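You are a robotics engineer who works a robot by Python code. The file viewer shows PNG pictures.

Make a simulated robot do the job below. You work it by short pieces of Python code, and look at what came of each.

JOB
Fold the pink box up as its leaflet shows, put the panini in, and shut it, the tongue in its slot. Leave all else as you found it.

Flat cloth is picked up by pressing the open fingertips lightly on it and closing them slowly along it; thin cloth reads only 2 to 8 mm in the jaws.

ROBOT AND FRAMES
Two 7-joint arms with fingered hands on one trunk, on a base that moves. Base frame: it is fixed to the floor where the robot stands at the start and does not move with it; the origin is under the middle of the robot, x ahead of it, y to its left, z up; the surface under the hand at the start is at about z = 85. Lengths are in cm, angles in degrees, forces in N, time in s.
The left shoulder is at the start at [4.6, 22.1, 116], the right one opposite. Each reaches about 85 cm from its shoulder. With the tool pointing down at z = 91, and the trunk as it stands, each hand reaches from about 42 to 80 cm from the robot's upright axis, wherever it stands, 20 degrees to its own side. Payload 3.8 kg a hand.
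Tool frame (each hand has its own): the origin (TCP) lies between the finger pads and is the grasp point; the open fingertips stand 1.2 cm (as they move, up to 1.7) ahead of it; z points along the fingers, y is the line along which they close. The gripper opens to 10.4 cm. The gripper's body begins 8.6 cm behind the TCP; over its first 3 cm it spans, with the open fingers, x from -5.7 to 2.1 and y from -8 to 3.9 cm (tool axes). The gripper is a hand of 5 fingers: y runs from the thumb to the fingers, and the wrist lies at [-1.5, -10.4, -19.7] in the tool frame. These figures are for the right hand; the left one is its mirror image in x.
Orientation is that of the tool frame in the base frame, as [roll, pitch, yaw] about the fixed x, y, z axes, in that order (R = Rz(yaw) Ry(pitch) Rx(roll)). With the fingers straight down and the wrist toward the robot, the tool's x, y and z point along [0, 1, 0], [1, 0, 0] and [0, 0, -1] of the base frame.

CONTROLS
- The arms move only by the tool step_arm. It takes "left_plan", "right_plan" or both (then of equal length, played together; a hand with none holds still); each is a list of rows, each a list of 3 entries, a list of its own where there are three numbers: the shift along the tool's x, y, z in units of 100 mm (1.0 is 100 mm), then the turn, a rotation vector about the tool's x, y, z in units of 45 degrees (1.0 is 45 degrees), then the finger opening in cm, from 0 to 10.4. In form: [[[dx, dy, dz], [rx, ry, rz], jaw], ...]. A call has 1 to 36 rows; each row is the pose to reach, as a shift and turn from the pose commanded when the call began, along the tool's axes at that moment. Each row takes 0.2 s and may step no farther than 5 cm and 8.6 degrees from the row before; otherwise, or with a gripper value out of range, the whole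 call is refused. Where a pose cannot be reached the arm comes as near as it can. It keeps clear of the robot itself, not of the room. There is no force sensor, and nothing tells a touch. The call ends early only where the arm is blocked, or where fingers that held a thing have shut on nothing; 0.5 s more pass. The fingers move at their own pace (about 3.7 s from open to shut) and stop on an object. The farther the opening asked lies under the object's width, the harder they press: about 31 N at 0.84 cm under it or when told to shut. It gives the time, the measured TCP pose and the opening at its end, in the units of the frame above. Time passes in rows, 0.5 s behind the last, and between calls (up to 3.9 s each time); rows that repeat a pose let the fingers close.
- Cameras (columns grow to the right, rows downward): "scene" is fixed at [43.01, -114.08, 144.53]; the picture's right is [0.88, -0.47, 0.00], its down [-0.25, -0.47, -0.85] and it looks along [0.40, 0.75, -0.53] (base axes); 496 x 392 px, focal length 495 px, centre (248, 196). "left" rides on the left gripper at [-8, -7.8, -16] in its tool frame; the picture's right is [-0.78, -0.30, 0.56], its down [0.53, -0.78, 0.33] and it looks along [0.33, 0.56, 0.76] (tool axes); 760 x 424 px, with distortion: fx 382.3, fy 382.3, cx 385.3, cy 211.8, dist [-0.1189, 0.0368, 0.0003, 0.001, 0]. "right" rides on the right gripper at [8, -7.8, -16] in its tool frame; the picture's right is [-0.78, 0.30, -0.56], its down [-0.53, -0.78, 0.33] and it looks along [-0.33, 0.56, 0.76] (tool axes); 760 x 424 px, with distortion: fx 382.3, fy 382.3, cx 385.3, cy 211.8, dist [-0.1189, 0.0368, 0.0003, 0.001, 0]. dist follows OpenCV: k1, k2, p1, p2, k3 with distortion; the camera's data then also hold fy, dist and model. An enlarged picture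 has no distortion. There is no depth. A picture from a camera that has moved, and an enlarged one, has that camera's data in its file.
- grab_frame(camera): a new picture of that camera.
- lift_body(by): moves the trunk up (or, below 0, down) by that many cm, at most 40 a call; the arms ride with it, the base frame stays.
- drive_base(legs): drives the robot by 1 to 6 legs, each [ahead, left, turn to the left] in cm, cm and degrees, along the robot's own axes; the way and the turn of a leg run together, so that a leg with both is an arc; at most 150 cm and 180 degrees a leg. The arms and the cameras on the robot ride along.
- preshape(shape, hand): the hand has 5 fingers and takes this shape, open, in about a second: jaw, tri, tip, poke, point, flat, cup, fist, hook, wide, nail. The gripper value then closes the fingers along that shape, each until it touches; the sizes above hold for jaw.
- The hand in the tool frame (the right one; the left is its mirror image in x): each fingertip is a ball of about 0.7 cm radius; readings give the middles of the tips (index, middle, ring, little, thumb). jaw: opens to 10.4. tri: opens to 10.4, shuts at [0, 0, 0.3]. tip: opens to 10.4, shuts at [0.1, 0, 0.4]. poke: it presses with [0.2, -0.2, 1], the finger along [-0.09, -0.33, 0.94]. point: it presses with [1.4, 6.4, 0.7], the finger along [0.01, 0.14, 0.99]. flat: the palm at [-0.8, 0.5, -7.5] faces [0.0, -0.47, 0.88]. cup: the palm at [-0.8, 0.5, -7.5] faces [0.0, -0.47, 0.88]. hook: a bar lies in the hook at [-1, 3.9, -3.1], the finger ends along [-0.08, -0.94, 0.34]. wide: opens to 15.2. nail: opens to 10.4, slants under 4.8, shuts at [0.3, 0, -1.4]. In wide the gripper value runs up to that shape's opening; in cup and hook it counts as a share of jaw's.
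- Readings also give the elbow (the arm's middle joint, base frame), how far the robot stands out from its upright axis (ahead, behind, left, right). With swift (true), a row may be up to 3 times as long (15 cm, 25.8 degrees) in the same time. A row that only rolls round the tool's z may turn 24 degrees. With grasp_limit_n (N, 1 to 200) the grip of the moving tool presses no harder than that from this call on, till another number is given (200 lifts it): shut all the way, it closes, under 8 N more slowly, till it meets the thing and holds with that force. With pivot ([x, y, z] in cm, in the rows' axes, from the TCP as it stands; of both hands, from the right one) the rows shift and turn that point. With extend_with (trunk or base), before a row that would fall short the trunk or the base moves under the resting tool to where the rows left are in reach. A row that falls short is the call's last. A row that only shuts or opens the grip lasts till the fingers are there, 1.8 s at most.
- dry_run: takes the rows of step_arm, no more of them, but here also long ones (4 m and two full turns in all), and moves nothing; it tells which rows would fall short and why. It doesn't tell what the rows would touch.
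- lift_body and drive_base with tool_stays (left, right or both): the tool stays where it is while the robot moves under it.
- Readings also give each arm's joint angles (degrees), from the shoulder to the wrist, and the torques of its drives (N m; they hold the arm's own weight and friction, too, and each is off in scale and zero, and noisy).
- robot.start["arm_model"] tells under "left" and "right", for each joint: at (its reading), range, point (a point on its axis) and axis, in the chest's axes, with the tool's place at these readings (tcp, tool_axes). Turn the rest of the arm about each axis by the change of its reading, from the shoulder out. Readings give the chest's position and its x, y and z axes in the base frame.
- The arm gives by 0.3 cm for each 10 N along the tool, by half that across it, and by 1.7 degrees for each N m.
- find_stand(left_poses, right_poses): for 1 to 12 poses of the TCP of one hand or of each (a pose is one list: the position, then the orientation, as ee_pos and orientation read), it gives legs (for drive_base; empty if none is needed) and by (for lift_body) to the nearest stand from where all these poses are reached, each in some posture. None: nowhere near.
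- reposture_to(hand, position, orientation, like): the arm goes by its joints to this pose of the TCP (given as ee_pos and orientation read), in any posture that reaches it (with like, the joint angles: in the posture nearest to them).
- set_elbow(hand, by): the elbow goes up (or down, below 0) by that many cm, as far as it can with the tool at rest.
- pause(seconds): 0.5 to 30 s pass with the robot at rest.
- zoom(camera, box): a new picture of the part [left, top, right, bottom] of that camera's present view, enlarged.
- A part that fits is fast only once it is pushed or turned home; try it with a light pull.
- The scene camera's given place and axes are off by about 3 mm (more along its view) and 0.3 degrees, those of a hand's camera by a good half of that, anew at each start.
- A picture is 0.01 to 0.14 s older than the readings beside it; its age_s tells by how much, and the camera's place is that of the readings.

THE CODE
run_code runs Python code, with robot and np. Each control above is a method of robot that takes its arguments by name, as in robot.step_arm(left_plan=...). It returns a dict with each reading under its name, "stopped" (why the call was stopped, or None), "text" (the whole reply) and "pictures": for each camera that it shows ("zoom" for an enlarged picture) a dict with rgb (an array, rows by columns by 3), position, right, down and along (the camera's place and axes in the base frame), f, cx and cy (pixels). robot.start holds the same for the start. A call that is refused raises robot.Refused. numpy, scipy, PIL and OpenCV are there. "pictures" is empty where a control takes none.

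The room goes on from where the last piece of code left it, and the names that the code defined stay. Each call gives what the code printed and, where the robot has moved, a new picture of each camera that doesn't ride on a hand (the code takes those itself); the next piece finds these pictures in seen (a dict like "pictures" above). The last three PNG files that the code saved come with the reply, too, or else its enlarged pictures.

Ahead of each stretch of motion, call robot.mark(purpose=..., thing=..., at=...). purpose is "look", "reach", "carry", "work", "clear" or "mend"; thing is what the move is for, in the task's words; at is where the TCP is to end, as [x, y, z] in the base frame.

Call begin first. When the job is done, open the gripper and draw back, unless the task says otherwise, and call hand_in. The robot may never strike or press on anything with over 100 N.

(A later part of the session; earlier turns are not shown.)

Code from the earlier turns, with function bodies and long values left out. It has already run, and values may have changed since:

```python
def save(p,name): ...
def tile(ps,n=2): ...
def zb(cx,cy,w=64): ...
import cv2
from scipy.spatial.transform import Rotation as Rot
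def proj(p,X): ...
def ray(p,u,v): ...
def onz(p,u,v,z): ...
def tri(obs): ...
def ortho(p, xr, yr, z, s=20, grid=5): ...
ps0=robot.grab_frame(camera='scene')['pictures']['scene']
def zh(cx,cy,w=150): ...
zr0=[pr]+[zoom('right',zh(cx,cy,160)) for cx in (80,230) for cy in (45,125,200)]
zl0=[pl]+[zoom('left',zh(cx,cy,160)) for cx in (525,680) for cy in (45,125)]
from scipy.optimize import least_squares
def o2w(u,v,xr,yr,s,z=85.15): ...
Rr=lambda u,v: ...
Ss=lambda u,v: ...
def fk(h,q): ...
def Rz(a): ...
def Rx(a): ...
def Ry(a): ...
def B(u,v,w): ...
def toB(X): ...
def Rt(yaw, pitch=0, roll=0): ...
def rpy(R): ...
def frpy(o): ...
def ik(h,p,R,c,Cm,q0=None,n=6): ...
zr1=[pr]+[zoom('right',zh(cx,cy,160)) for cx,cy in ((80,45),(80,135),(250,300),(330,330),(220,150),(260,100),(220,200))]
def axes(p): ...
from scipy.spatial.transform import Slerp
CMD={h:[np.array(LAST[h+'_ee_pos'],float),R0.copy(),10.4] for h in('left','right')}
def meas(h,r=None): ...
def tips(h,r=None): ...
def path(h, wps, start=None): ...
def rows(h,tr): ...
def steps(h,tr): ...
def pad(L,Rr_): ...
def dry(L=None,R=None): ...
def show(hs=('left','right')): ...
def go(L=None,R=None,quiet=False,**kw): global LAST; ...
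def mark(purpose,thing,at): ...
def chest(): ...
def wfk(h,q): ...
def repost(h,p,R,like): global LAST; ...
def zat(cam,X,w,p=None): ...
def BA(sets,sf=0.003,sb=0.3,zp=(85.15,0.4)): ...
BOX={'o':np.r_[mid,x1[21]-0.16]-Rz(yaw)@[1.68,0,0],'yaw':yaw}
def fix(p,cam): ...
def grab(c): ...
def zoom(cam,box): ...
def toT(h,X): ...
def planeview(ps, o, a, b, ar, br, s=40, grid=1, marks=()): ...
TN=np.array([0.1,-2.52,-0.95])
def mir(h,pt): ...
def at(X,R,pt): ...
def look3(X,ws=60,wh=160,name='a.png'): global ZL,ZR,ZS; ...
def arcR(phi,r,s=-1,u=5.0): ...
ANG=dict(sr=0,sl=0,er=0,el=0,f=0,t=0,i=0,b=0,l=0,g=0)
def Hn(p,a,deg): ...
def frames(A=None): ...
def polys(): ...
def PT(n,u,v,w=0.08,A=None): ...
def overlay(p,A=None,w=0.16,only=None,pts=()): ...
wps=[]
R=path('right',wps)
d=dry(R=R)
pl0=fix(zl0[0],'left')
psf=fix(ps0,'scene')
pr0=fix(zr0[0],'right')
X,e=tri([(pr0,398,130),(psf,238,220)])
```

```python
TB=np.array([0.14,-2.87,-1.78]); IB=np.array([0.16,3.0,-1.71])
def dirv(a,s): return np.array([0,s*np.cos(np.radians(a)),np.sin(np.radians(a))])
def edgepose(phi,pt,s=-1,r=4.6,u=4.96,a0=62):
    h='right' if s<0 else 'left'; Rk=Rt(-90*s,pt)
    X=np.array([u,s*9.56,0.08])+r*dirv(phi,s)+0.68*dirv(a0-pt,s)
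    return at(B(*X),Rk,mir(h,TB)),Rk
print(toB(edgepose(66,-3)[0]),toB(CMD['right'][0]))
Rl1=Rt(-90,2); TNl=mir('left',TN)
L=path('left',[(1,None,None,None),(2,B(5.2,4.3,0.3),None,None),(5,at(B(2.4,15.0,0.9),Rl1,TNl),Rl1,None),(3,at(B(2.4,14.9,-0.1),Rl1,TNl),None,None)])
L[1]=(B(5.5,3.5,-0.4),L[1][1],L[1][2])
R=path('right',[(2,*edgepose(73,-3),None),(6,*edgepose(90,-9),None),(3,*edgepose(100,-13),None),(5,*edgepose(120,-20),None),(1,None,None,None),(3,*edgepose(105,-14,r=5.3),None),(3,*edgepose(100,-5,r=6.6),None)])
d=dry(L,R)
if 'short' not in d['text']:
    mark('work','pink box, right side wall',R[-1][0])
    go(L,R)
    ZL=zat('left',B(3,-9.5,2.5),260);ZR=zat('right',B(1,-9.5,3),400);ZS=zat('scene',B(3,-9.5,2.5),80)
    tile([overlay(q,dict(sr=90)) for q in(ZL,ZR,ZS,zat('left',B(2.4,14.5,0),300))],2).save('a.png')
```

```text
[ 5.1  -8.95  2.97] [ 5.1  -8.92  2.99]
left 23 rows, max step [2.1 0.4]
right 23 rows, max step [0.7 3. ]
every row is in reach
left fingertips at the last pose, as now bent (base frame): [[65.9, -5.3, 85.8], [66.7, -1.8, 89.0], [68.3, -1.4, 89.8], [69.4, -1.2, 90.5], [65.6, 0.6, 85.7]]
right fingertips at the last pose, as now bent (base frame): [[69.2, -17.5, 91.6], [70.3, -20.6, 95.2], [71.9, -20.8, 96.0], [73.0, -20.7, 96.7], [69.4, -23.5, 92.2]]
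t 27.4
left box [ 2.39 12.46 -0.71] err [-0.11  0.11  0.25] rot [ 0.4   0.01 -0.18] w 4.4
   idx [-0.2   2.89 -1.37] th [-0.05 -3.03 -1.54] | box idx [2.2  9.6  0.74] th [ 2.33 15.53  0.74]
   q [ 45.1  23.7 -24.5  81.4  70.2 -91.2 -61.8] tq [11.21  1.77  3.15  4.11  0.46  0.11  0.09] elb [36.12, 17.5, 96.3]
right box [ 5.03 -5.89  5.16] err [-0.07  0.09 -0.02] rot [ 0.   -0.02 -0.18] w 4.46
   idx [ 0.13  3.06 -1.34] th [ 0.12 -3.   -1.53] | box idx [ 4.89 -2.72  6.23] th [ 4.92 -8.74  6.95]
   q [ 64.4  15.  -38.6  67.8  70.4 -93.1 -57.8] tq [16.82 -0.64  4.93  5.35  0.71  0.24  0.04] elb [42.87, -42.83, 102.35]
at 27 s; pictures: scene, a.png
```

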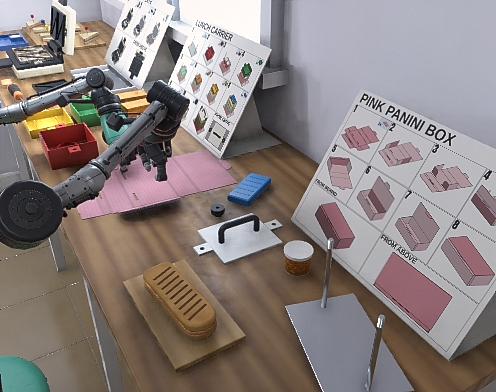

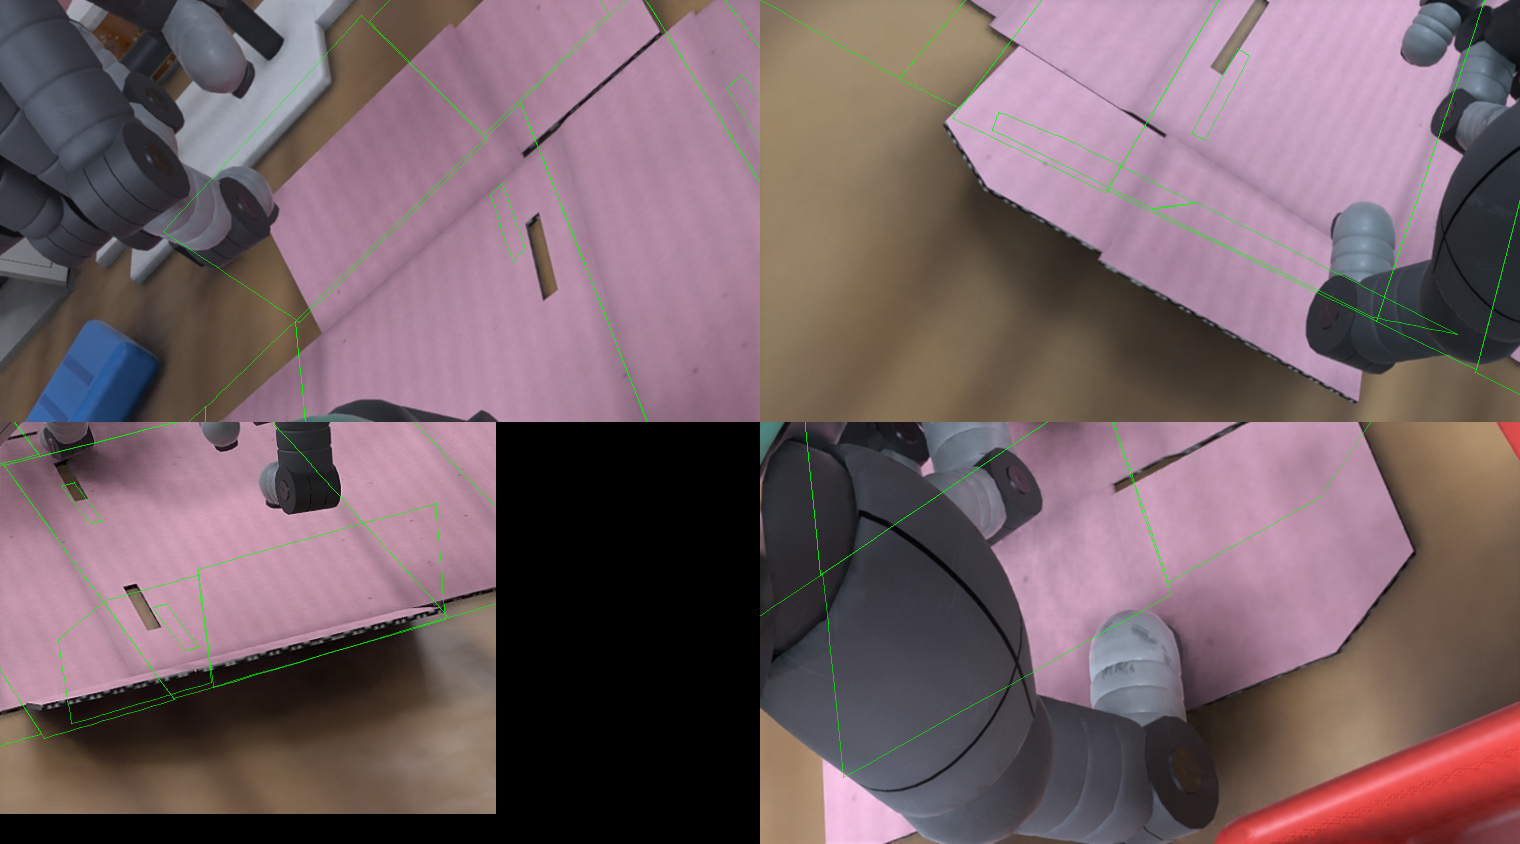

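```python
def mosaic(cam,X,w,n=(2,2),zw=None):
    # a sharp, large pinhole picture round X built of several enlarged ones
    p=grab(cam); H,W=p['rgb'].shape[:2]; u0,v0=proj(p,X); zw=zw or w; zh_=zw*H/W; out=[p]
    for i in range(n[0]):
        for j in range(n[1]):
            u=u0+(i-(n[0]-1)/2)*zw*0.9; v=v0+(j-(n[1]-1)/2)*zh_*0.9
            u=min(max(u,zw/2),W-zw/2); v=min(max(v,zh_/2),H-zh_/2)
            out.append(zoom(cam,[u-zw/2,v-zh_/2,u+zw/2,v+zh_/2]))
    return out
def view(cam,X,span,size=(1000,750),up=(0,0,1)):
    # upright virtual view centred on X, span cm wide at X
    p=grab(cam); H,W=p['rgb'].shape[:2]; o=p['position']; a=X-o; D=np.linalg.norm(a); a=a/D
    rt=np.cross(a,up); rt/=np.linalg.norm(rt); dn=np.cross(a,rt); f=size[0]*D/span
    U,V=np.meshgrid(np.arange(size[0])+.5-size[0]/2,np.arange(size[1])+.5-size[1]/2)
    P=o+a+U[...,None]/f*rt+V[...,None]/f*dn
    uv=proj(p,P[::20,::20]).reshape(-1,2); lo=np.clip(uv.min(0),0,[W,H]); hi=np.clip(uv.max(0),0,[W,H])
    zw=min(max(W*p['f']/f,W/6),W); zh_=zw*H/W; ps=[p]
    if zw<W*0.85:
        nu=int(np.ceil((hi[0]-lo[0])/(zw*.85))); nv=int(np.ceil((hi[1]-lo[1])/(zh_*.85)))
        for i in range(nu):
            for j in range(nv):
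                u=lo[0]+(i+.5)*(hi[0]-lo[0])/nu; v=lo[1]+(j+.5)*(hi[1]-lo[1])/nv
                u=min(max(u,zw/2),W-zw/2); v=min(max(v,zh_/2),H-zh_/2); ps.append(zoom(cam,[u-zw/2,v-zh_/2,u+zw/2,v+zh_/2]))
    out=np.zeros(U.shape+(3,),np.float32)
    for k,q in enumerate(ps):
        w_=proj(q,P-o+q['position']).astype(np.float32); rgb=np.asarray(q['rgb']).astype(np.uint8)
        im=cv2.remap(rgb,w_[...,0]-0.5,w_[...,1]-0.5,cv2.INTER_CUBIC).astype(np.float32)
        m=(w_[...,0]>2)&(w_[...,1]>2)&(w_[...,0]<rgb.shape[1]-2)&(w_[...,1]<rgb.shape[0]-2)
        if k==0: base=im.copy(); m0=m
        elif (m&m0).sum()>100: im*=base[m&m0].mean(0)/np.maximum(im[m&m0].mean(0),1)
        out[m]=im[m]
    out=255*(np.clip(out,0,255)/255)**0.8
    return dict(rgb=out.astype(np.uint8),position=o,right=rt,down=dn,along=a,f=f,cx=size[0]/2,cy=size[1]/2,fixed=True,cam=cam)
def fit(obs,free,apply=True):
    # obs: (pic,panel,(u,v,w),(px,py))
    global BOX
    B0=dict(o=BOX['o'].copy(),yaw=BOX['yaw']); A0=dict(ANG)
    def setx(x):
        d=dict(zip(free,x)); BOX['o']=B0['o']+[d.get('x',0),d.get('y',0),d.get('z',0)]; BOX['yaw']=B0['yaw']+d.get('yaw',0)
        for k in A0: ANG[k]=A0[k]+d.get(k,0)
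    def f(x):
        setx(x); r=[]
        for p,n,q,px in obs:
            X=PT(n,*q); r+=list((proj(p,X)-px)/p['f']*np.linalg.norm(X-p['position']))
        return np.r_[r,1e-4*np.array(x)]
    s=least_squares(f,np.zeros(len(free))); setx(s.x)
    print('delta',dict(zip(free,np.round(s.x,2).tolist())),'res',np.round(np.linalg.norm(s.fun[:2*len(obs)].reshape(-1,2),axis=1),2))
    print(BOX['o'],round(BOX['yaw'],2),{k:round(float(v),1) for k,v in ANG.items()})
    if not apply: setx(np.zeros(len(free)))
VS=view('scene',B(2,0,1),36,(1200,700)); save(VS,'a.png')
VR=view('right',B(0,-6,0),32,(1000,800),up=(1,0,0)); save(VR,'b.png')
```

```text
at 27 s; pictures: a.png, b.png
```

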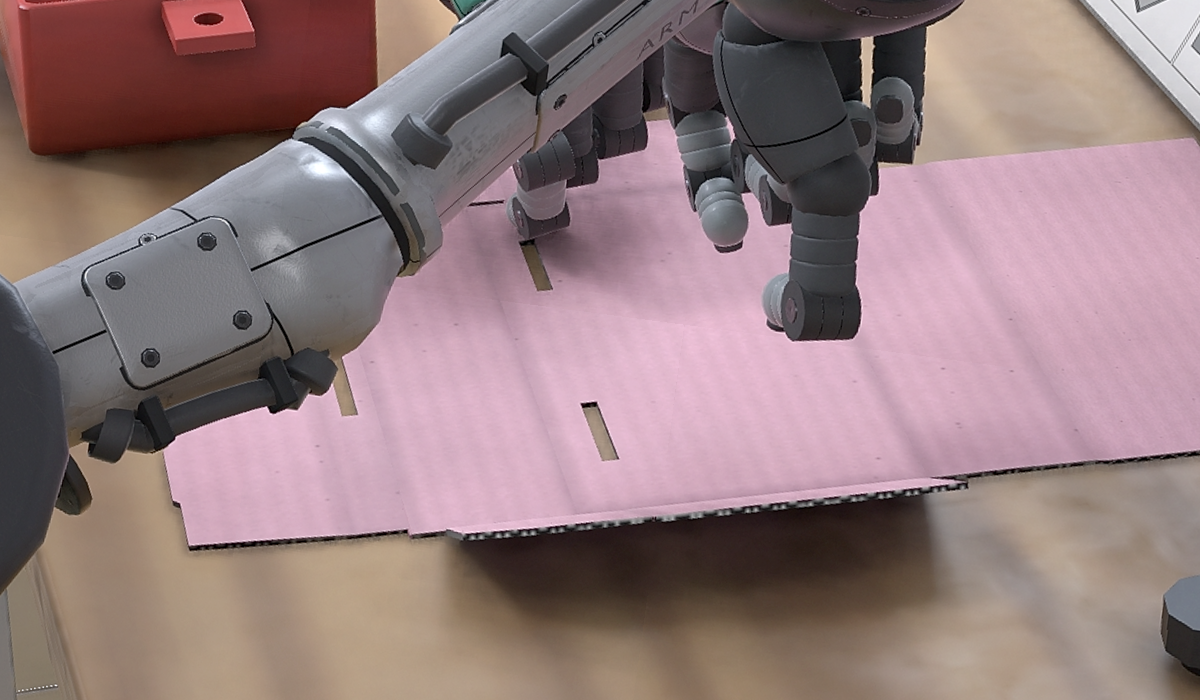

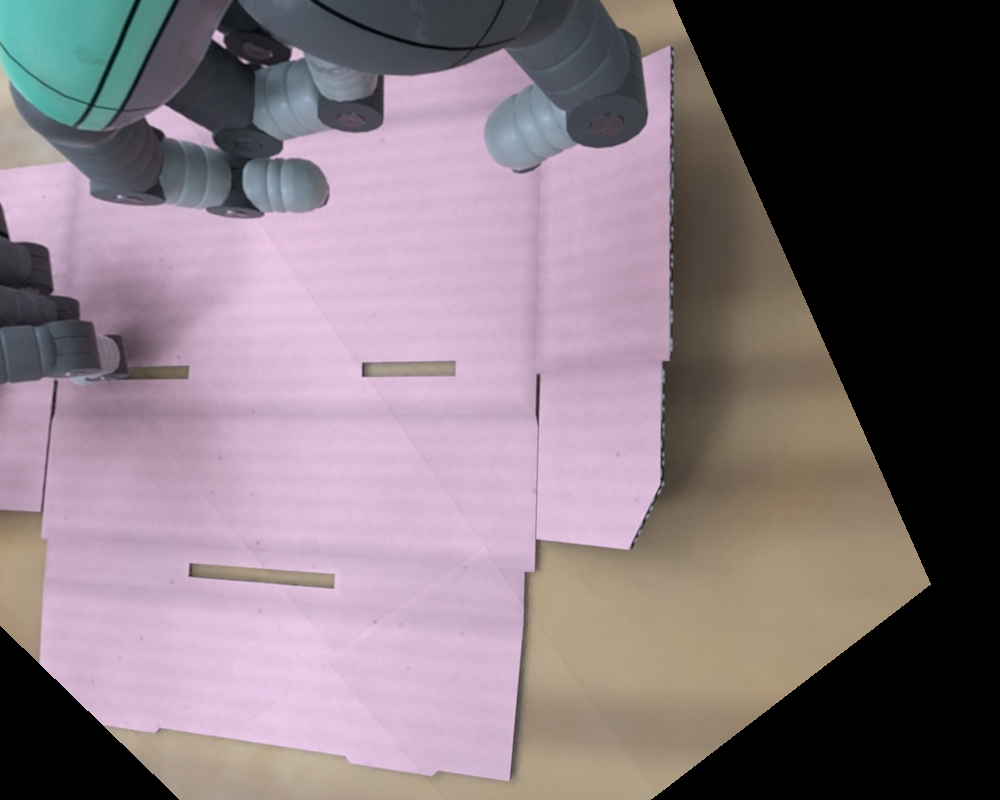

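```python
T_=0.16
KP=dict(rs1=('base',(1.93,-3.49,T_)),rs2=('base',(1.93,-6.85,T_)),rs3=('base',(1.43,-3.49,T_)),rs4=('base',(1.43,-6.85,T_)),
 ls1=('base',(1.93,6.85,T_)),ls2=('base',(1.93,3.49,T_)),ls3=('base',(1.43,6.85,T_)),ls4=('base',(1.43,3.49,T_)),
 ts1=('t',(-5.14,2.87,T_)),ts2=('t',(-5.14,-2.87,T_)),ts3=('t',(-5.63,2.87,T_)),ts4=('t',(-5.63,-2.87,T_)),
 ll=('l',(24.96,9.65,T_)),lr=('l',(24.96,-9.65,T_)),tbl=('l',(24.96,2.68,T_)),tbr=('l',(24.96,-2.68,T_)),ttl=('g',(27.16,1.79,T_)),ttr=('g',(27.16,-1.79,T_)))
for n,s in(('r',-1),('l',1)):
    KP.update({n+'bi':('base',(10.32,s*9.56,T_)),n+'bo':('s'+n,(10.32,s*14.4,T_)),n+'fo':('s'+n,(1.48,s*14.4,T_)),n+'c1':('e'+n,(-1.83,s*14.17,T_)),n+'c2':('e'+n,(-3.61,s*13.2,T_)),n+'ei':('e'+n,(-3.61,s*9.78,T_)),n+'ft':('f',(-4.64,s*9.64,T_)),n+'iw':('i',(-10.8,s*9.03,T_))})
def O(p,**kw): return [(p,*KP[k],v) for k,v in kw.items()]
BOX0=dict(o=BOX['o'].copy(),yaw=BOX['yaw']); JAR=B(7.4,19.3,4.7); RED=B(-0.74,19,5.8); REDTAB=B(-5.9,16,6)
ANG['sr']=33
fit(O(VS,riw=(188,546),rft=(409,535),rs2=(619,459),rs4=(602,461),rs1=(596,401),ls2=(553,289),ls4=(538,291),rbo=(968,481))+O(VR,rs1=(362,362),rs2=(456,361),rs4=(456,377),ts1=(189,563),ts4=(335,589),riw=(510,780),rft=(534,572),lft=(42,538),rbo=(670,45),rfo=(668,360),rc2=(630,549)),['x','y','yaw','sr','er'])
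print(toB(JAR),toB(RED),toB(REDTAB)); show()
```

```text
delta {'x': -0.18, 'y': 2.31, 'yaw': -4.3, 'sr': -2.98, 'er': 0.46} res [0.17 0.17 0.12 0.13 0.13 0.11 0.12 0.11 0.07 0.06 0.03 0.06 0.05 0.1  0.08 0.08 0.08 0.06 0.04]
[ 63.86 -12.58  85.31] -1.78 {'sr': 30.0, 'sl': 0.0, 'er': 0.5, 'el': 0.0, 'f': 0.0, 't': 0.0, 'i': 0.0, 'b': 0.0, 'l': 0.0, 'g': 0.0}
[ 6.18 17.5   4.7 ] [-1.91 16.59  5.8 ] [-6.83 13.21  6.  ]
left box [ 1.7  10.3  -0.71] err [-0.12  0.1   0.25] rot [ 0.4   0.01 -0.18] w 4.4
   idx [-0.2   2.89 -1.37] th [-0.05 -3.03 -1.54] | box idx [1.72 7.44 0.74] th [ 1.41 13.36  0.74]
   q [ 45.1  23.7 -24.5  81.4  70.2 -91.2 -61.8] tq [11.21  1.77  3.15  4.11  0.46  0.11  0.09] elb [36.12, 17.5, 96.3]
right box [ 5.71 -7.79  5.16] err [-0.07  0.08 -0.02] rot [ 0.   -0.02 -0.18] w 4.46
   idx [ 0.13  3.06 -1.34] th [ 0.12 -3.   -1.53] | box idx [ 5.34 -4.65  6.23] th [  5.82 -10.65   6.95]
   q [ 64.4  15.  -38.6  67.8  70.4 -93.1 -57.8] tq [16.82 -0.64  4.93  5.35  0.71  0.24  0.04] elb [42.87, -42.83, 102.35]
at 27 s; pictures: none, as the robot has not moved
```

```python
def facepose(phi,pt,s=-1,r=3.9,u=4.0,off=0.78):
    h='right' if s<0 else 'left'; Rk=Rt(-90*s,pt)
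    X=np.array([u,s*9.56,0.08])+r*dirv(phi,s)+off*dirv(phi-90,s)
    return at(B(*X),Rk,mir(h,TB)),Rk
Ra=Rt(90,4);Rb=Rt(90,10)
R=path('right',[(4,at(B(4.5,-15.0,4.3),Ra,TB),Ra,None),(3,at(B(4,-14.9,1.9),Rb,TB),Rb,None),(2,*facepose(29,10),None)]+[(2,*facepose(a,p),None) for a,p in((45,8),(60,6),(75,3),(90,0),(105,-3),(120,-6),(134,-9))]+[(1,None,None,None)])
L=path('left',[(3,CMD['left'][0]-[0,0,0.15],None,None)])
d=dry(L,R)
if 'short' not in d['text']:
    mark('work','pink box, right side wall',R[-1][0])
    go(L,R)
    VS=view('scene',B(3,-6,2),26,(800,600)); VR=view('right',B(2,-8,2),20,(700,600),up=(1,0,0))
    tile([overlay(q,dict(sr=134)) for q in(VS,VR)],2).save('a.png')
```

```text
left 24 rows, max step [0.1 0. ]
right 24 rows, max step [1.5 2.5]
every row is in reach
left fingertips at the last pose, as now bent (base frame): [[65.9, -5.3, 85.7], [66.7, -1.8, 88.9], [68.3, -1.4, 89.6], [69.4, -1.2, 90.3], [65.6, 0.6, 85.6]]
right fingertips at the last pose, as now bent (base frame): [[67.8, -14.4, 87.4], [68.8, -17.3, 91.2], [70.4, -17.5, 92.1], [71.5, -17.5, 92.8], [67.7, -20.3, 88.5]]
t 32.3
left box [ 1.7  10.19 -0.71] err [-0.12 -0.01  0.4 ] rot [ 0.4   0.11 -0.18] w 4.39
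   idx [-0.2   2.89 -1.37] th [-0.05 -3.03 -1.54] | box idx [1.72 7.33 0.74] th [ 1.41 13.25  0.74]
   q [ 45.1  23.6 -24.5  81.3  70.1 -91.1 -61.8] tq [10.07  1.5   2.83  3.47  0.21  0.15  0.05] elb [36.12, 17.5, 96.3]
right box [ 4.11 -4.83  1.23] err [-0.03  0.02  0.01] rot [ 0.1  -0.06  0.24] w 4.48
   idx [ 0.13  3.06 -1.34] th [ 0.12 -3.   -1.53] | box idx [ 3.99 -1.6   2.07] th [ 3.98 -7.55  3.21]
   q [ 61.   13.3 -43.4  71.3  64.6 -88.4 -49.5] tq [15.74 -1.46  4.74  5.02  0.54  0.4   0.06] elb [42.09, -42.06, 100.79]
at 32 s; pictures: scene, a.png
```

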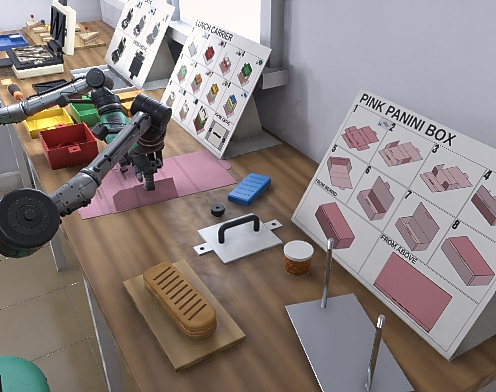

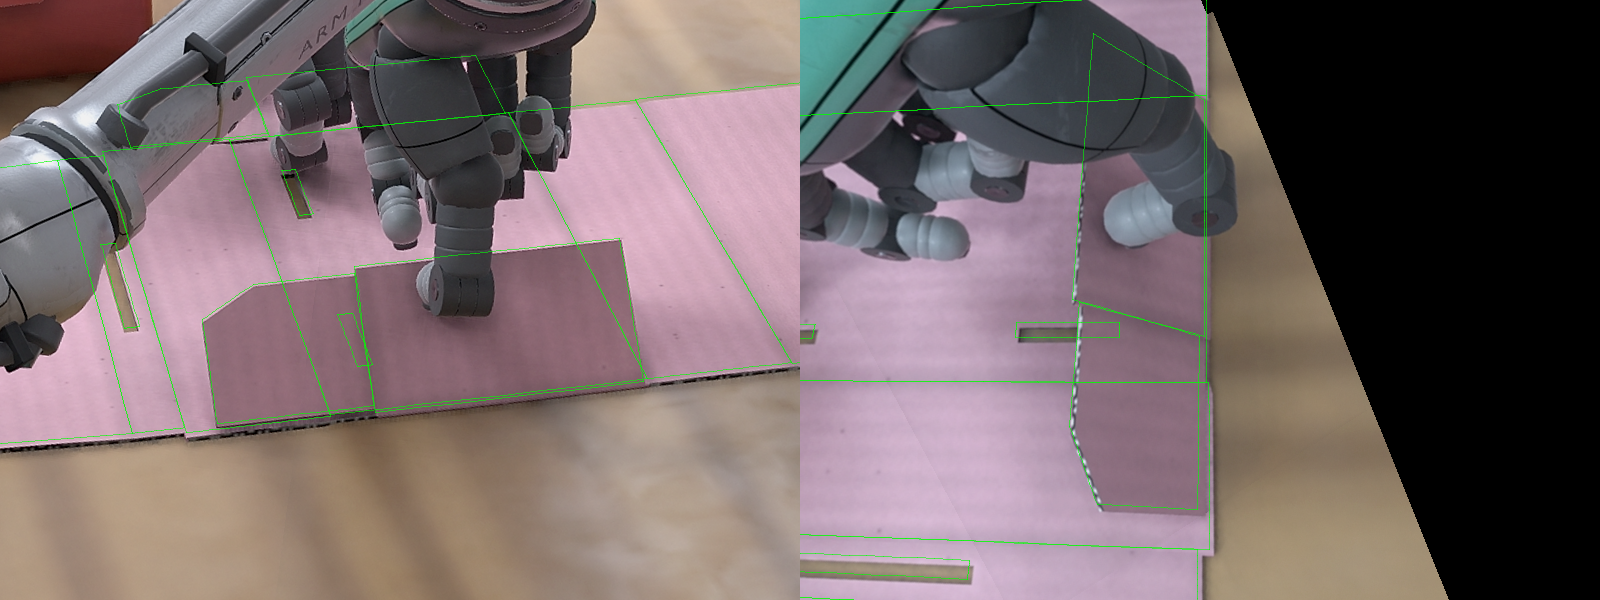

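```python
R=path('right',[(2,*facepose(a,p,r=r_),None) for a,p,r_ in((115,-5,3.9),(96,0,4.1),(76,4,4.4))])
mark('clear','pink box, right side wall',R[-1][0])
go(R=R,quiet=True)
VS=view('scene',B(3,-6,2),26,(800,600)); VR=view('right',B(2,-8,2),20,(700,600),up=(1,0,0))
tile([overlay(q,dict(sr=90)) for q in(VS,VR)],2).save('a.png')
```

```text
at 34 s; pictures: scene, a.png
```

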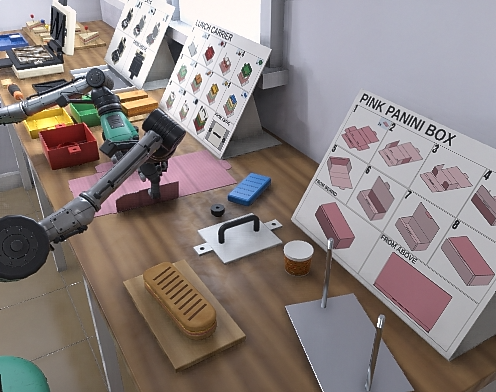

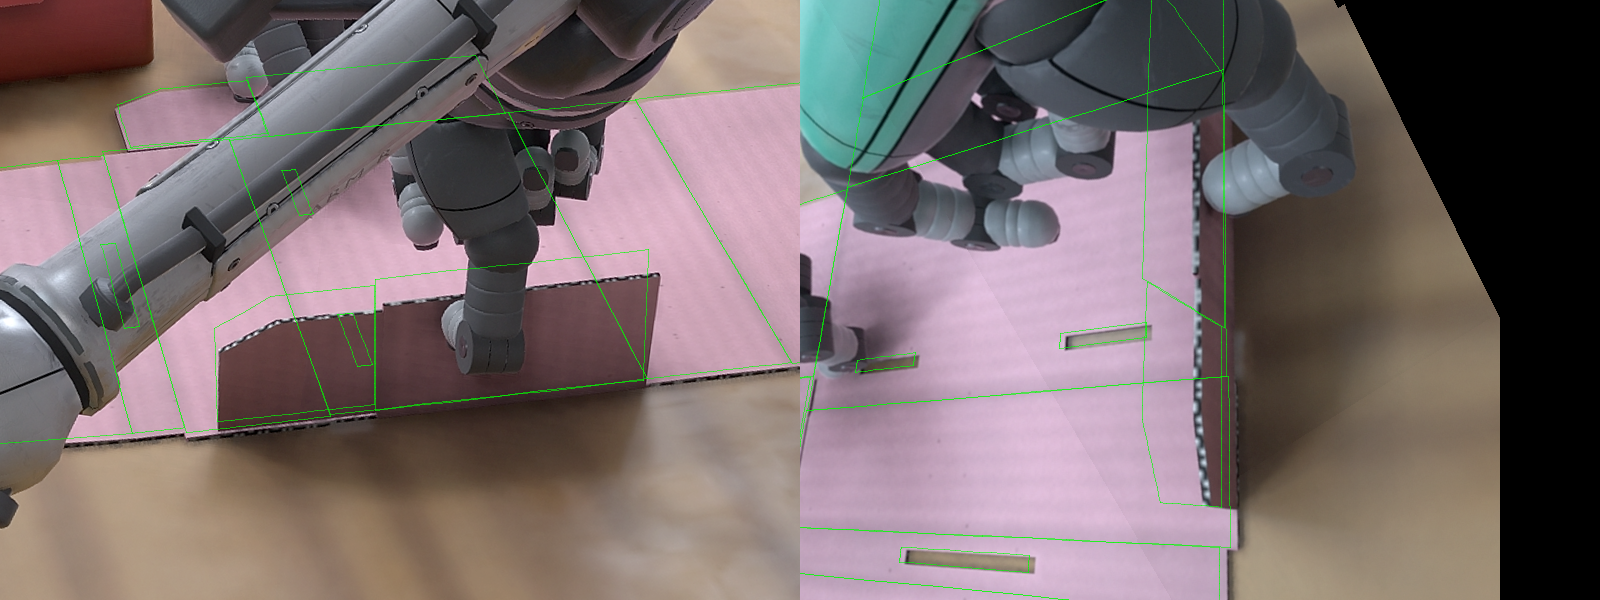

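```python
R=path('right',[(2,*facepose(a,p,r=r_),None) for a,p,r_ in((62,6,4.4),(48,8,4.3))])
mark('clear','pink box, right side wall',R[-1][0])
go(R=R)
VS=view('scene',B(3,-6,2),26,(800,600)); VR=view('right',B(2,-9,2),20,(700,600),up=(1,0,0))
tile([overlay(q,dict(sr=60)) for q in(VS,VR)],2).save('a.png')
```

```text
t 35.4
left box [ 1.7  10.18 -0.7 ] err [-0.12 -0.02  0.41] rot [ 0.6   0.21 -0.18] w 4.42
   idx [-0.2   2.89 -1.37] th [-0.05 -3.03 -1.54] | box idx [1.72 7.32 0.74] th [ 1.41 13.23  0.77]
   q [ 45.1  23.6 -24.6  81.3  70.  -91.1 -61.7] tq [10.17  1.7   2.68  3.19  0.35  0.06  0.01] elb [36.19, 17.48, 95.83]
right box [  3.95 -10.05   1.4 ] err [-0.19 -0.12  0.01] rot [ 0.2   0.02 -0.18] w 4.49
   idx [ 0.13  3.06 -1.34] th [ 0.12 -3.   -1.53] | box idx [ 3.81 -7.2   3.14] th [  3.84 -13.23   2.51]
   q [ 51.5  21.6 -31.1  75.5  77.7 -85.3 -61.3] tq [15.36  1.26  4.81  5.39  0.81  0.33 -0.01] elb [38.54, -46.31, 97.93]
at 35 s; pictures: scene, a.png
```

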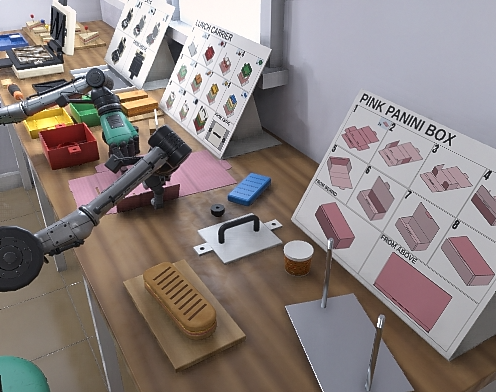

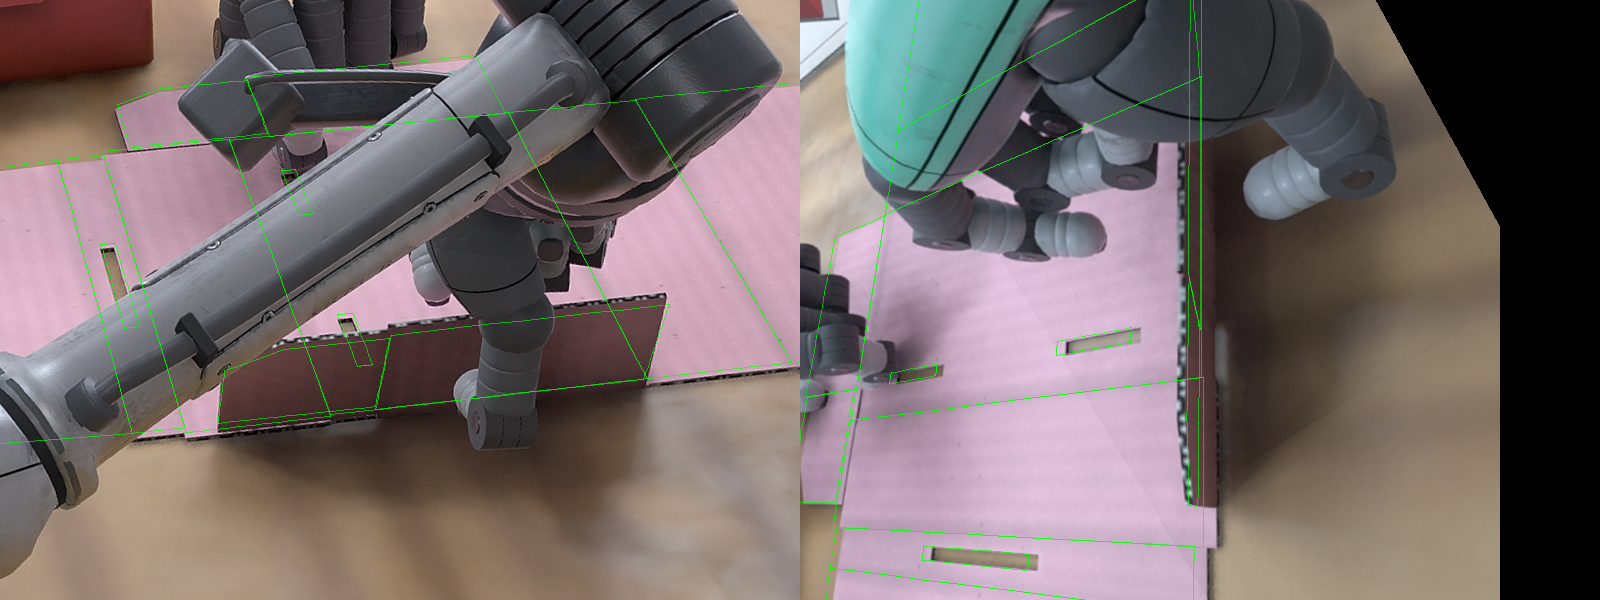

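```python
ANG['sr']=65; ANG['er']=0
pL=CMD['left'][0].copy(); pR=CMD['right'][0].copy()
L=path('left',[(2,pL+[0,0,1.0],None,None),(5,pL+[0.2,-0.5,1.0],None,None),(1,None,None,None),(3,pL+[0.2,-0.5,0],None,None)])
R=path('right',[(3,pR+[0.2,-0.3,-1.0],None,None),(5,pR+[0.2,-3.5,-1.0],None,None)])
mark('mend','pink box',R[-1][0])
go(L,R)
VS=view('scene',B(6,-2,1),40,(1200,700)); save(VS,'a.png')
VL=view('left',B(-1,4,0),30,(1000,800),up=(1,0,0)); save(VL,'b.png')
```

```text
t 37.9
left box [ 1.98  9.72 -0.86] err [-0.06  0.01  0.25] rot [ 0.2   0.01 -0.18] w 4.42
   idx [-0.13  2.9  -1.47] th [-0.05 -3.03 -1.54] | box idx [2.07 6.86 0.7 ] th [ 1.69 12.78  0.58]
   q [ 45.5  22.9 -24.9  80.2  69.9 -90.7 -62. ] tq [12.1   1.76  4.02  4.24  0.29 -0.05  0.07] elb [36.31, 17.38, 96.19]
right box [  4.5  -13.55   0.27] err [ 0.05 -0.14 -0.12] rot [ 0.3   0.02 -0.18] w 4.49
   idx [ 0.13  3.06 -1.34] th [ 0.12 -3.   -1.53] | box idx [  4.36 -10.7    2.01] th [  4.39 -16.73   1.38]
   q [ 50.5  24.4 -29.2  73.8  79.4 -86.4 -65.5] tq [14.61  1.1   4.59  5.23  0.83  0.32  0.01] elb [37.55, -47.7, 98.12]
at 38 s; pictures: scene, a.png, b.png
```

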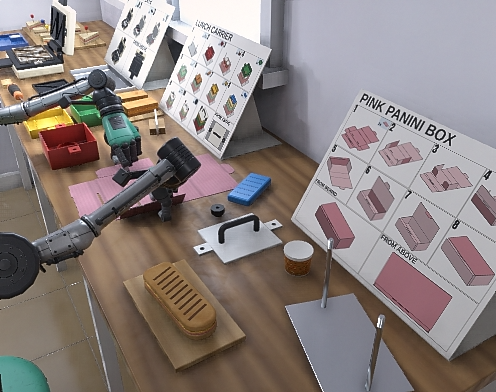

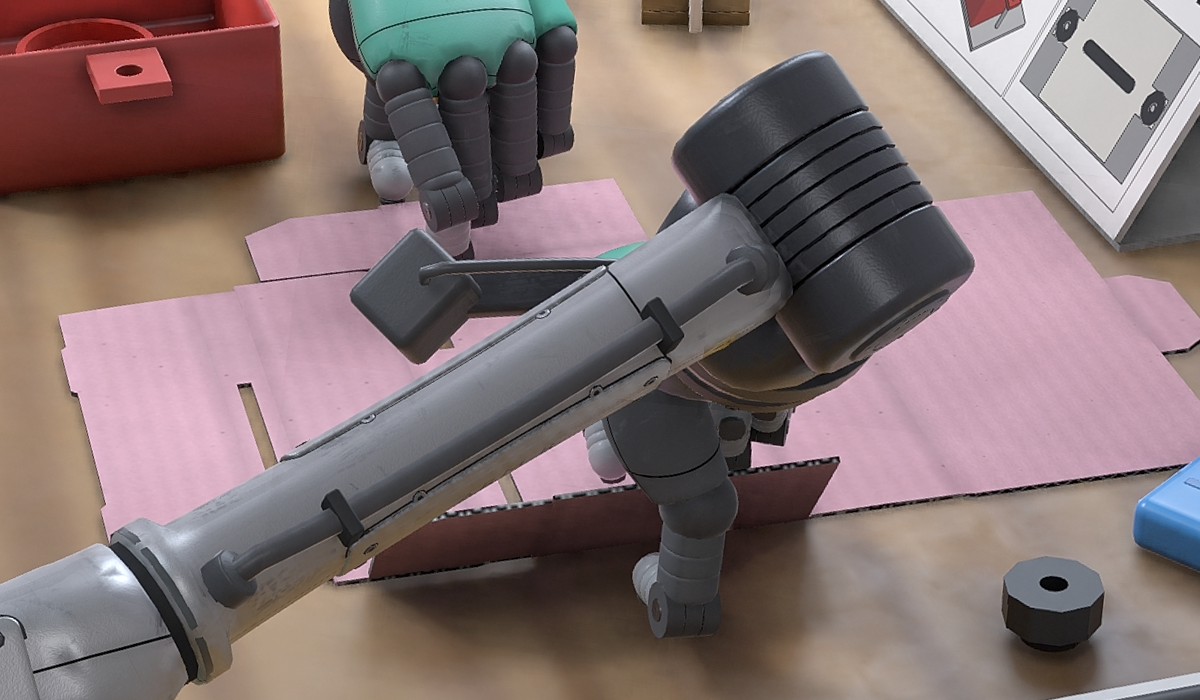

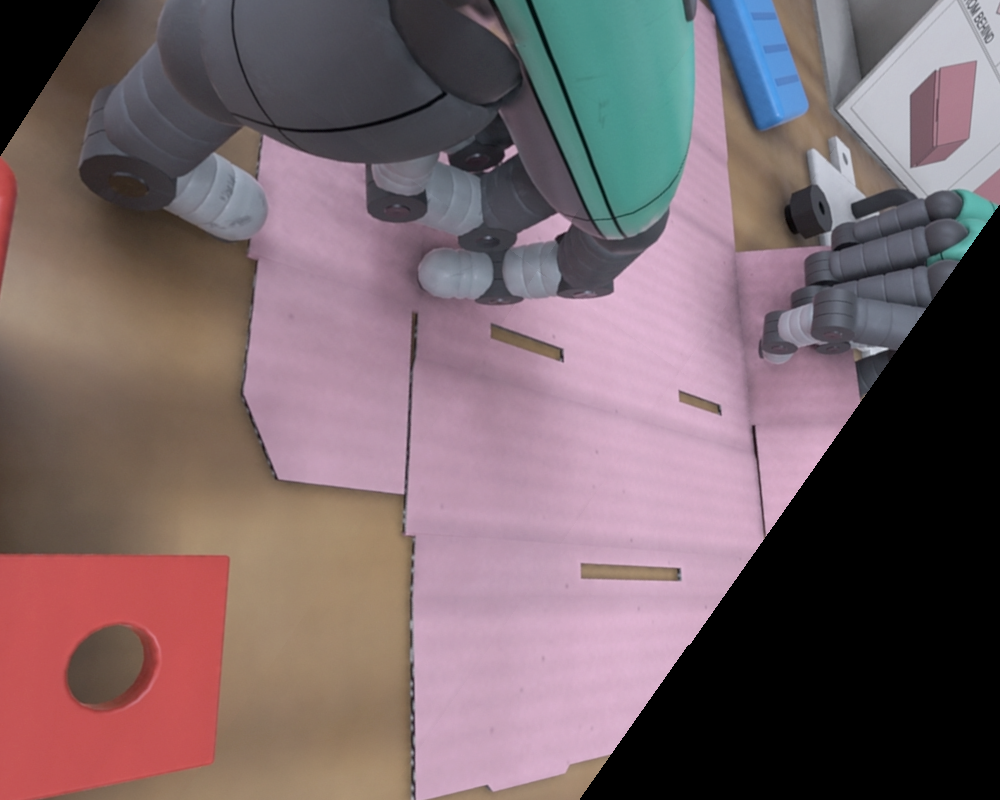

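```python
oL=O(VL,ls1=(491,323),ls3=(490,338),ls2=(564,348),ls4=(563,363),rs1=(679,390),rs4=(722,415),ts1=(581,563),ts4=(681,581),lfo=(250,257),lc1=(246,396),lc2=(278,479),lft=(406,535))
fit(oL,['x','y','yaw'],False)
fit(O(VS,liw=(59,315),lft=(233,287),lc2=(245,237),lc1=(291,219),lbo=(612,179),ll=(1031,191),ttl=(1134,275),tbr=(1162,351),ts3=(236,384),ts1=(251,383),rbo=(837,457),rft=(332,582)),['x','y','yaw','sr'])
print(toB(JAR),toB(RED),toB(REDTAB)); show()
```

```text
delta {'x': -0.51, 'y': -2.3, 'yaw': 1.41} res [0.05 0.05 0.05 0.1  0.12 0.15 0.1  0.19 0.15 0.15 0.1  0.07]
[ 63.35 -14.88  85.31] -0.37 {'sr': 65.0, 'sl': 0.0, 'er': 0.0, 'el': 0.0, 'f': 0.0, 't': 0.0, 'i': 0.0, 'b': 0.0, 'l': 0.0, 'g': 0.0}
delta {'x': -0.42, 'y': -2.69, 'yaw': 1.44, 'sr': -13.4} res [0.14 0.13 0.13 0.19 0.14 0.19 1.13 0.22 0.08 0.1  0.01 0.09]
[ 63.44 -15.27  85.31] -0.34 {'sr': 51.6, 'sl': 0.0, 'er': 0.0, 'el': 0.0, 'f': 0.0, 't': 0.0, 'i': 0.0, 'b': 0.0, 'l': 0.0, 'g': 0.0}
[ 7.03 20.03  4.7 ] [-1.09 19.33  5.8 ] [-6.09 16.08  6.  ]
left box [ 2.63 12.36 -0.86] err [-0.06  0.01  0.25] rot [ 0.2   0.01 -0.18] w 4.42
   idx [-0.13  2.9  -1.47] th [-0.05 -3.03 -1.54] | box idx [2.65 9.5  0.7 ] th [ 2.42 15.43  0.58]
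   q [ 45.5  22.9 -24.9  80.2  69.9 -90.7 -62. ] tq [12.1   1.76  4.02  4.24  0.29 -0.05  0.07] elb [36.31, 17.38, 96.19]
right box [  4.57 -10.97   0.27] err [ 0.05 -0.14 -0.12] rot [ 0.3   0.02 -0.18] w 4.49
   idx [ 0.13  3.06 -1.34] th [ 0.12 -3.   -1.53] | box idx [ 4.5  -8.11  2.01] th [  4.38 -14.14   1.38]
   q [ 50.5  24.4 -29.2  73.8  79.4 -86.4 -65.5] tq [14.61  1.1   4.59  5.23  0.83  0.32  0.01] elb [37.55, -47.7, 98.12]
at 38 s; pictures: none, as the robot has not moved
```

```python
fit(O(VS,liw=(59,315),lft=(233,287),lc2=(245,237),lc1=(291,219),lbo=(612,179),ll=(1031,191),tbr=(1162,351),ts3=(236,384),ts1=(251,383),rbo=(837,457),rft=(332,582)),['x','y','yaw','sr'])
def facepose(phi,pt,s=-1,r=3.9,u=4.0,off=0.78,yaw=90,dv=0):
    h='right' if s<0 else 'left'; Rk=Rt(-yaw*s,pt)
    X=np.array([u,s*9.56+dv,0.08])+r*dirv(phi,s)+off*dirv(phi-90,s)
    return at(B(*X),Rk,mir(h,TB)),Rk
R=path('right',[(3,*facepose(52,8),None),(2,*facepose(72,5),None),(2,*facepose(92,4),None),(2,*facepose(112,6,r=3.8,u=3.8),None),(2,*facepose(130,14,r=3.7,u=3.6,yaw=85),None),
   (5,*facepose(152,14,r=3.6,u=3.3,yaw=45,off=.85),None),(6,*facepose(168,3,r=3.5,u=3.0,yaw=0,off=.9),None)])
Rl1=Rt(-90,1); Xn=CMD['left'][0]+CMD['left'][1]@TNl
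L=path('left',[(3,at(Xn,Rl1,TNl),Rl1,None)])
d=dry(L,R)
if 'short' not in d['text']:
    mark('work','pink box, right side wall',R[-1][0])
    go(L,R)
    VS=view('scene',B(3,-4,2),26,(800,600)); VR=view('right',B(3,-4,1),20,(700,600),up=(1,0,0))
    tile([overlay(q,dict(sr=168)) for q in(VS,VR)],2).save('a.png')
```

```text
delta {'x': 0.04, 'y': -0.11, 'yaw': -0.36, 'sr': 1.21} res [0.04 0.02 0.02 0.04 0.06 0.04 0.09 0.02 0.02 0.   0.07]
[ 63.48 -15.39  85.31] -0.7 {'sr': 52.8, 'sl': 0.0, 'er': 0.0, 'el': 0.0, 'f': 0.0, 't': 0.0, 'i': 0.0, 'b': 0.0, 'l': 0.0, 'g': 0.0}
left 22 rows, max step [0.1 1.1]
right 22 rows, max step [0.7 8. ]
every row is in reach
left fingertips at the last pose, as now bent (base frame): [[65.8, -5.8, 85.7], [66.8, -2.5, 88.8], [68.4, -2.2, 89.6], [69.5, -2.0, 90.3], [65.8, 0.1, 85.6]]
right fingertips at the last pose, as now bent (base frame): [[72.3, -21.9, 86.9], [68.7, -22.8, 90.1], [68.3, -24.4, 90.8], [68.2, -25.5, 91.5], [66.3, -21.8, 86.7]]
t 42.8
left box [ 2.37 12.64 -0.7 ] err [-0.06  0.15  0.46] rot [-0.5   0.11 -0.5 ] w 4.68
   idx [-0.15  2.91 -1.3 ] th [-0.18 -2.97 -1.5 ] | box idx [2.24 9.76 0.68] th [ 2.16 15.64  0.72]
   q [ 46.9  22.5 -25.6  78.5  70.5 -92.1 -64.6] tq [ 9.09  0.93  2.    4.18  0.76 -1.12  0.11] elb [36.89, 16.79, 96.61]
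right box [ 5.75 -5.89  1.53] err [-0.21  0.57  1.47] rot [-0.9   0.26 -2.59] w 4.72
   idx [ 0.64  2.86 -1.49] th [-0.97 -2.88 -1.58] | box idx [ 8.47 -5.13  3.21] th [ 2.81 -7.    2.91]
   q [ 37.2  12.  -33.1 101.5   5.2 -85.   33.1] tq [ 2.24  5.02  2.78 -3.95 -1.07 -2.5   0.87] elb [33.81, -41.54, 92.28]
at 43 s; pictures: scene, a.png
```

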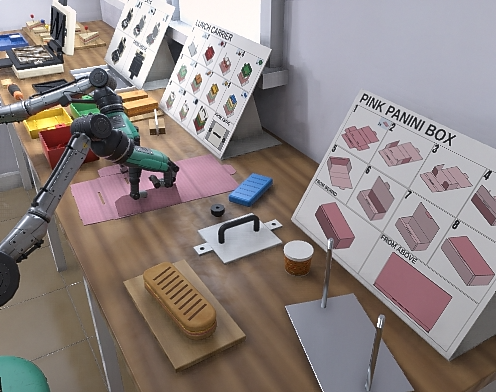

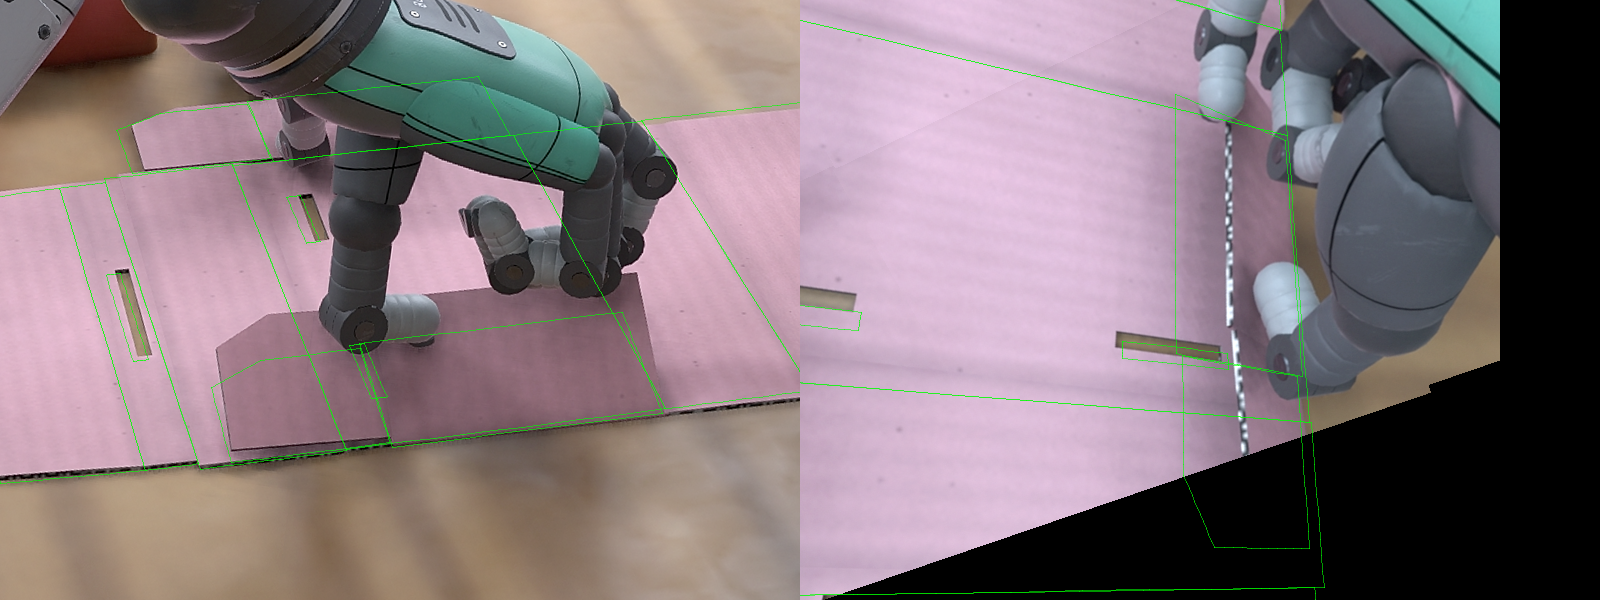

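```python
pm,Rm=meas('right'); pc,Rc,_=CMD['right']
R=path('right',[(3,pm+0.27*(pc-pm),Slerp([0,1],Rot.from_matrix([Rm,Rc]))(0.27).as_matrix(),None)])
Rl1=Rt(-90,5); Xn=CMD['left'][0]+CMD['left'][1]@TNl; print(toB(Xn)); Xn[2]=BOX['o'][2]-0.15
L=path('left',[(3,at(Xn,Rl1,TNl),Rl1,None)])
mark('reach','pink box, left side wall',L[-1][0])
go(L,R)
VS=view('scene',B(6,-2,1),40,(1200,700)); save(VS,'a.png')
VL=view('left',B(0,6,0),26,(1000,800),up=(1,0,0)); save(VL,'b.png')
```

```text
[ 2.32 15.02 -0.25]
t 44.0
left box [ 2.13 12.51 -0.76] err [-0.29  0.09  0.12] rot [0.3  0.18 0.21] w 4.35
   idx [-0.15  2.91 -1.3 ] th [-0.13 -3.04 -1.44] | box idx [1.96 9.72 0.77] th [ 2.01 15.66  0.43]
   q [ 45.7  22.7 -23.9  78.4  73.1 -91.9 -66.6] tq [12.59  1.29  3.8   4.67  0.59  0.38  0.04] elb [36.52, 16.89, 96.18]
right box [ 5.75 -5.91  1.52] err [-0.06  0.13  0.39] rot [-0.24  0.07 -0.7 ] w 4.03
   idx [ 0.29  2.6  -1.48] th [-0.64 -2.64 -1.6 ] | box idx [ 8.22 -5.51  3.17] th [ 3.04 -6.68  2.94]
   q [ 37.   12.  -33.2 101.9   5.  -85.2  33.2] tq [10.5  -0.78  3.21  3.54 -0.58  0.1   0.44] elb [34.05, -41.57, 92.14]
at 44 s; pictures: scene, a.png, b.png
```

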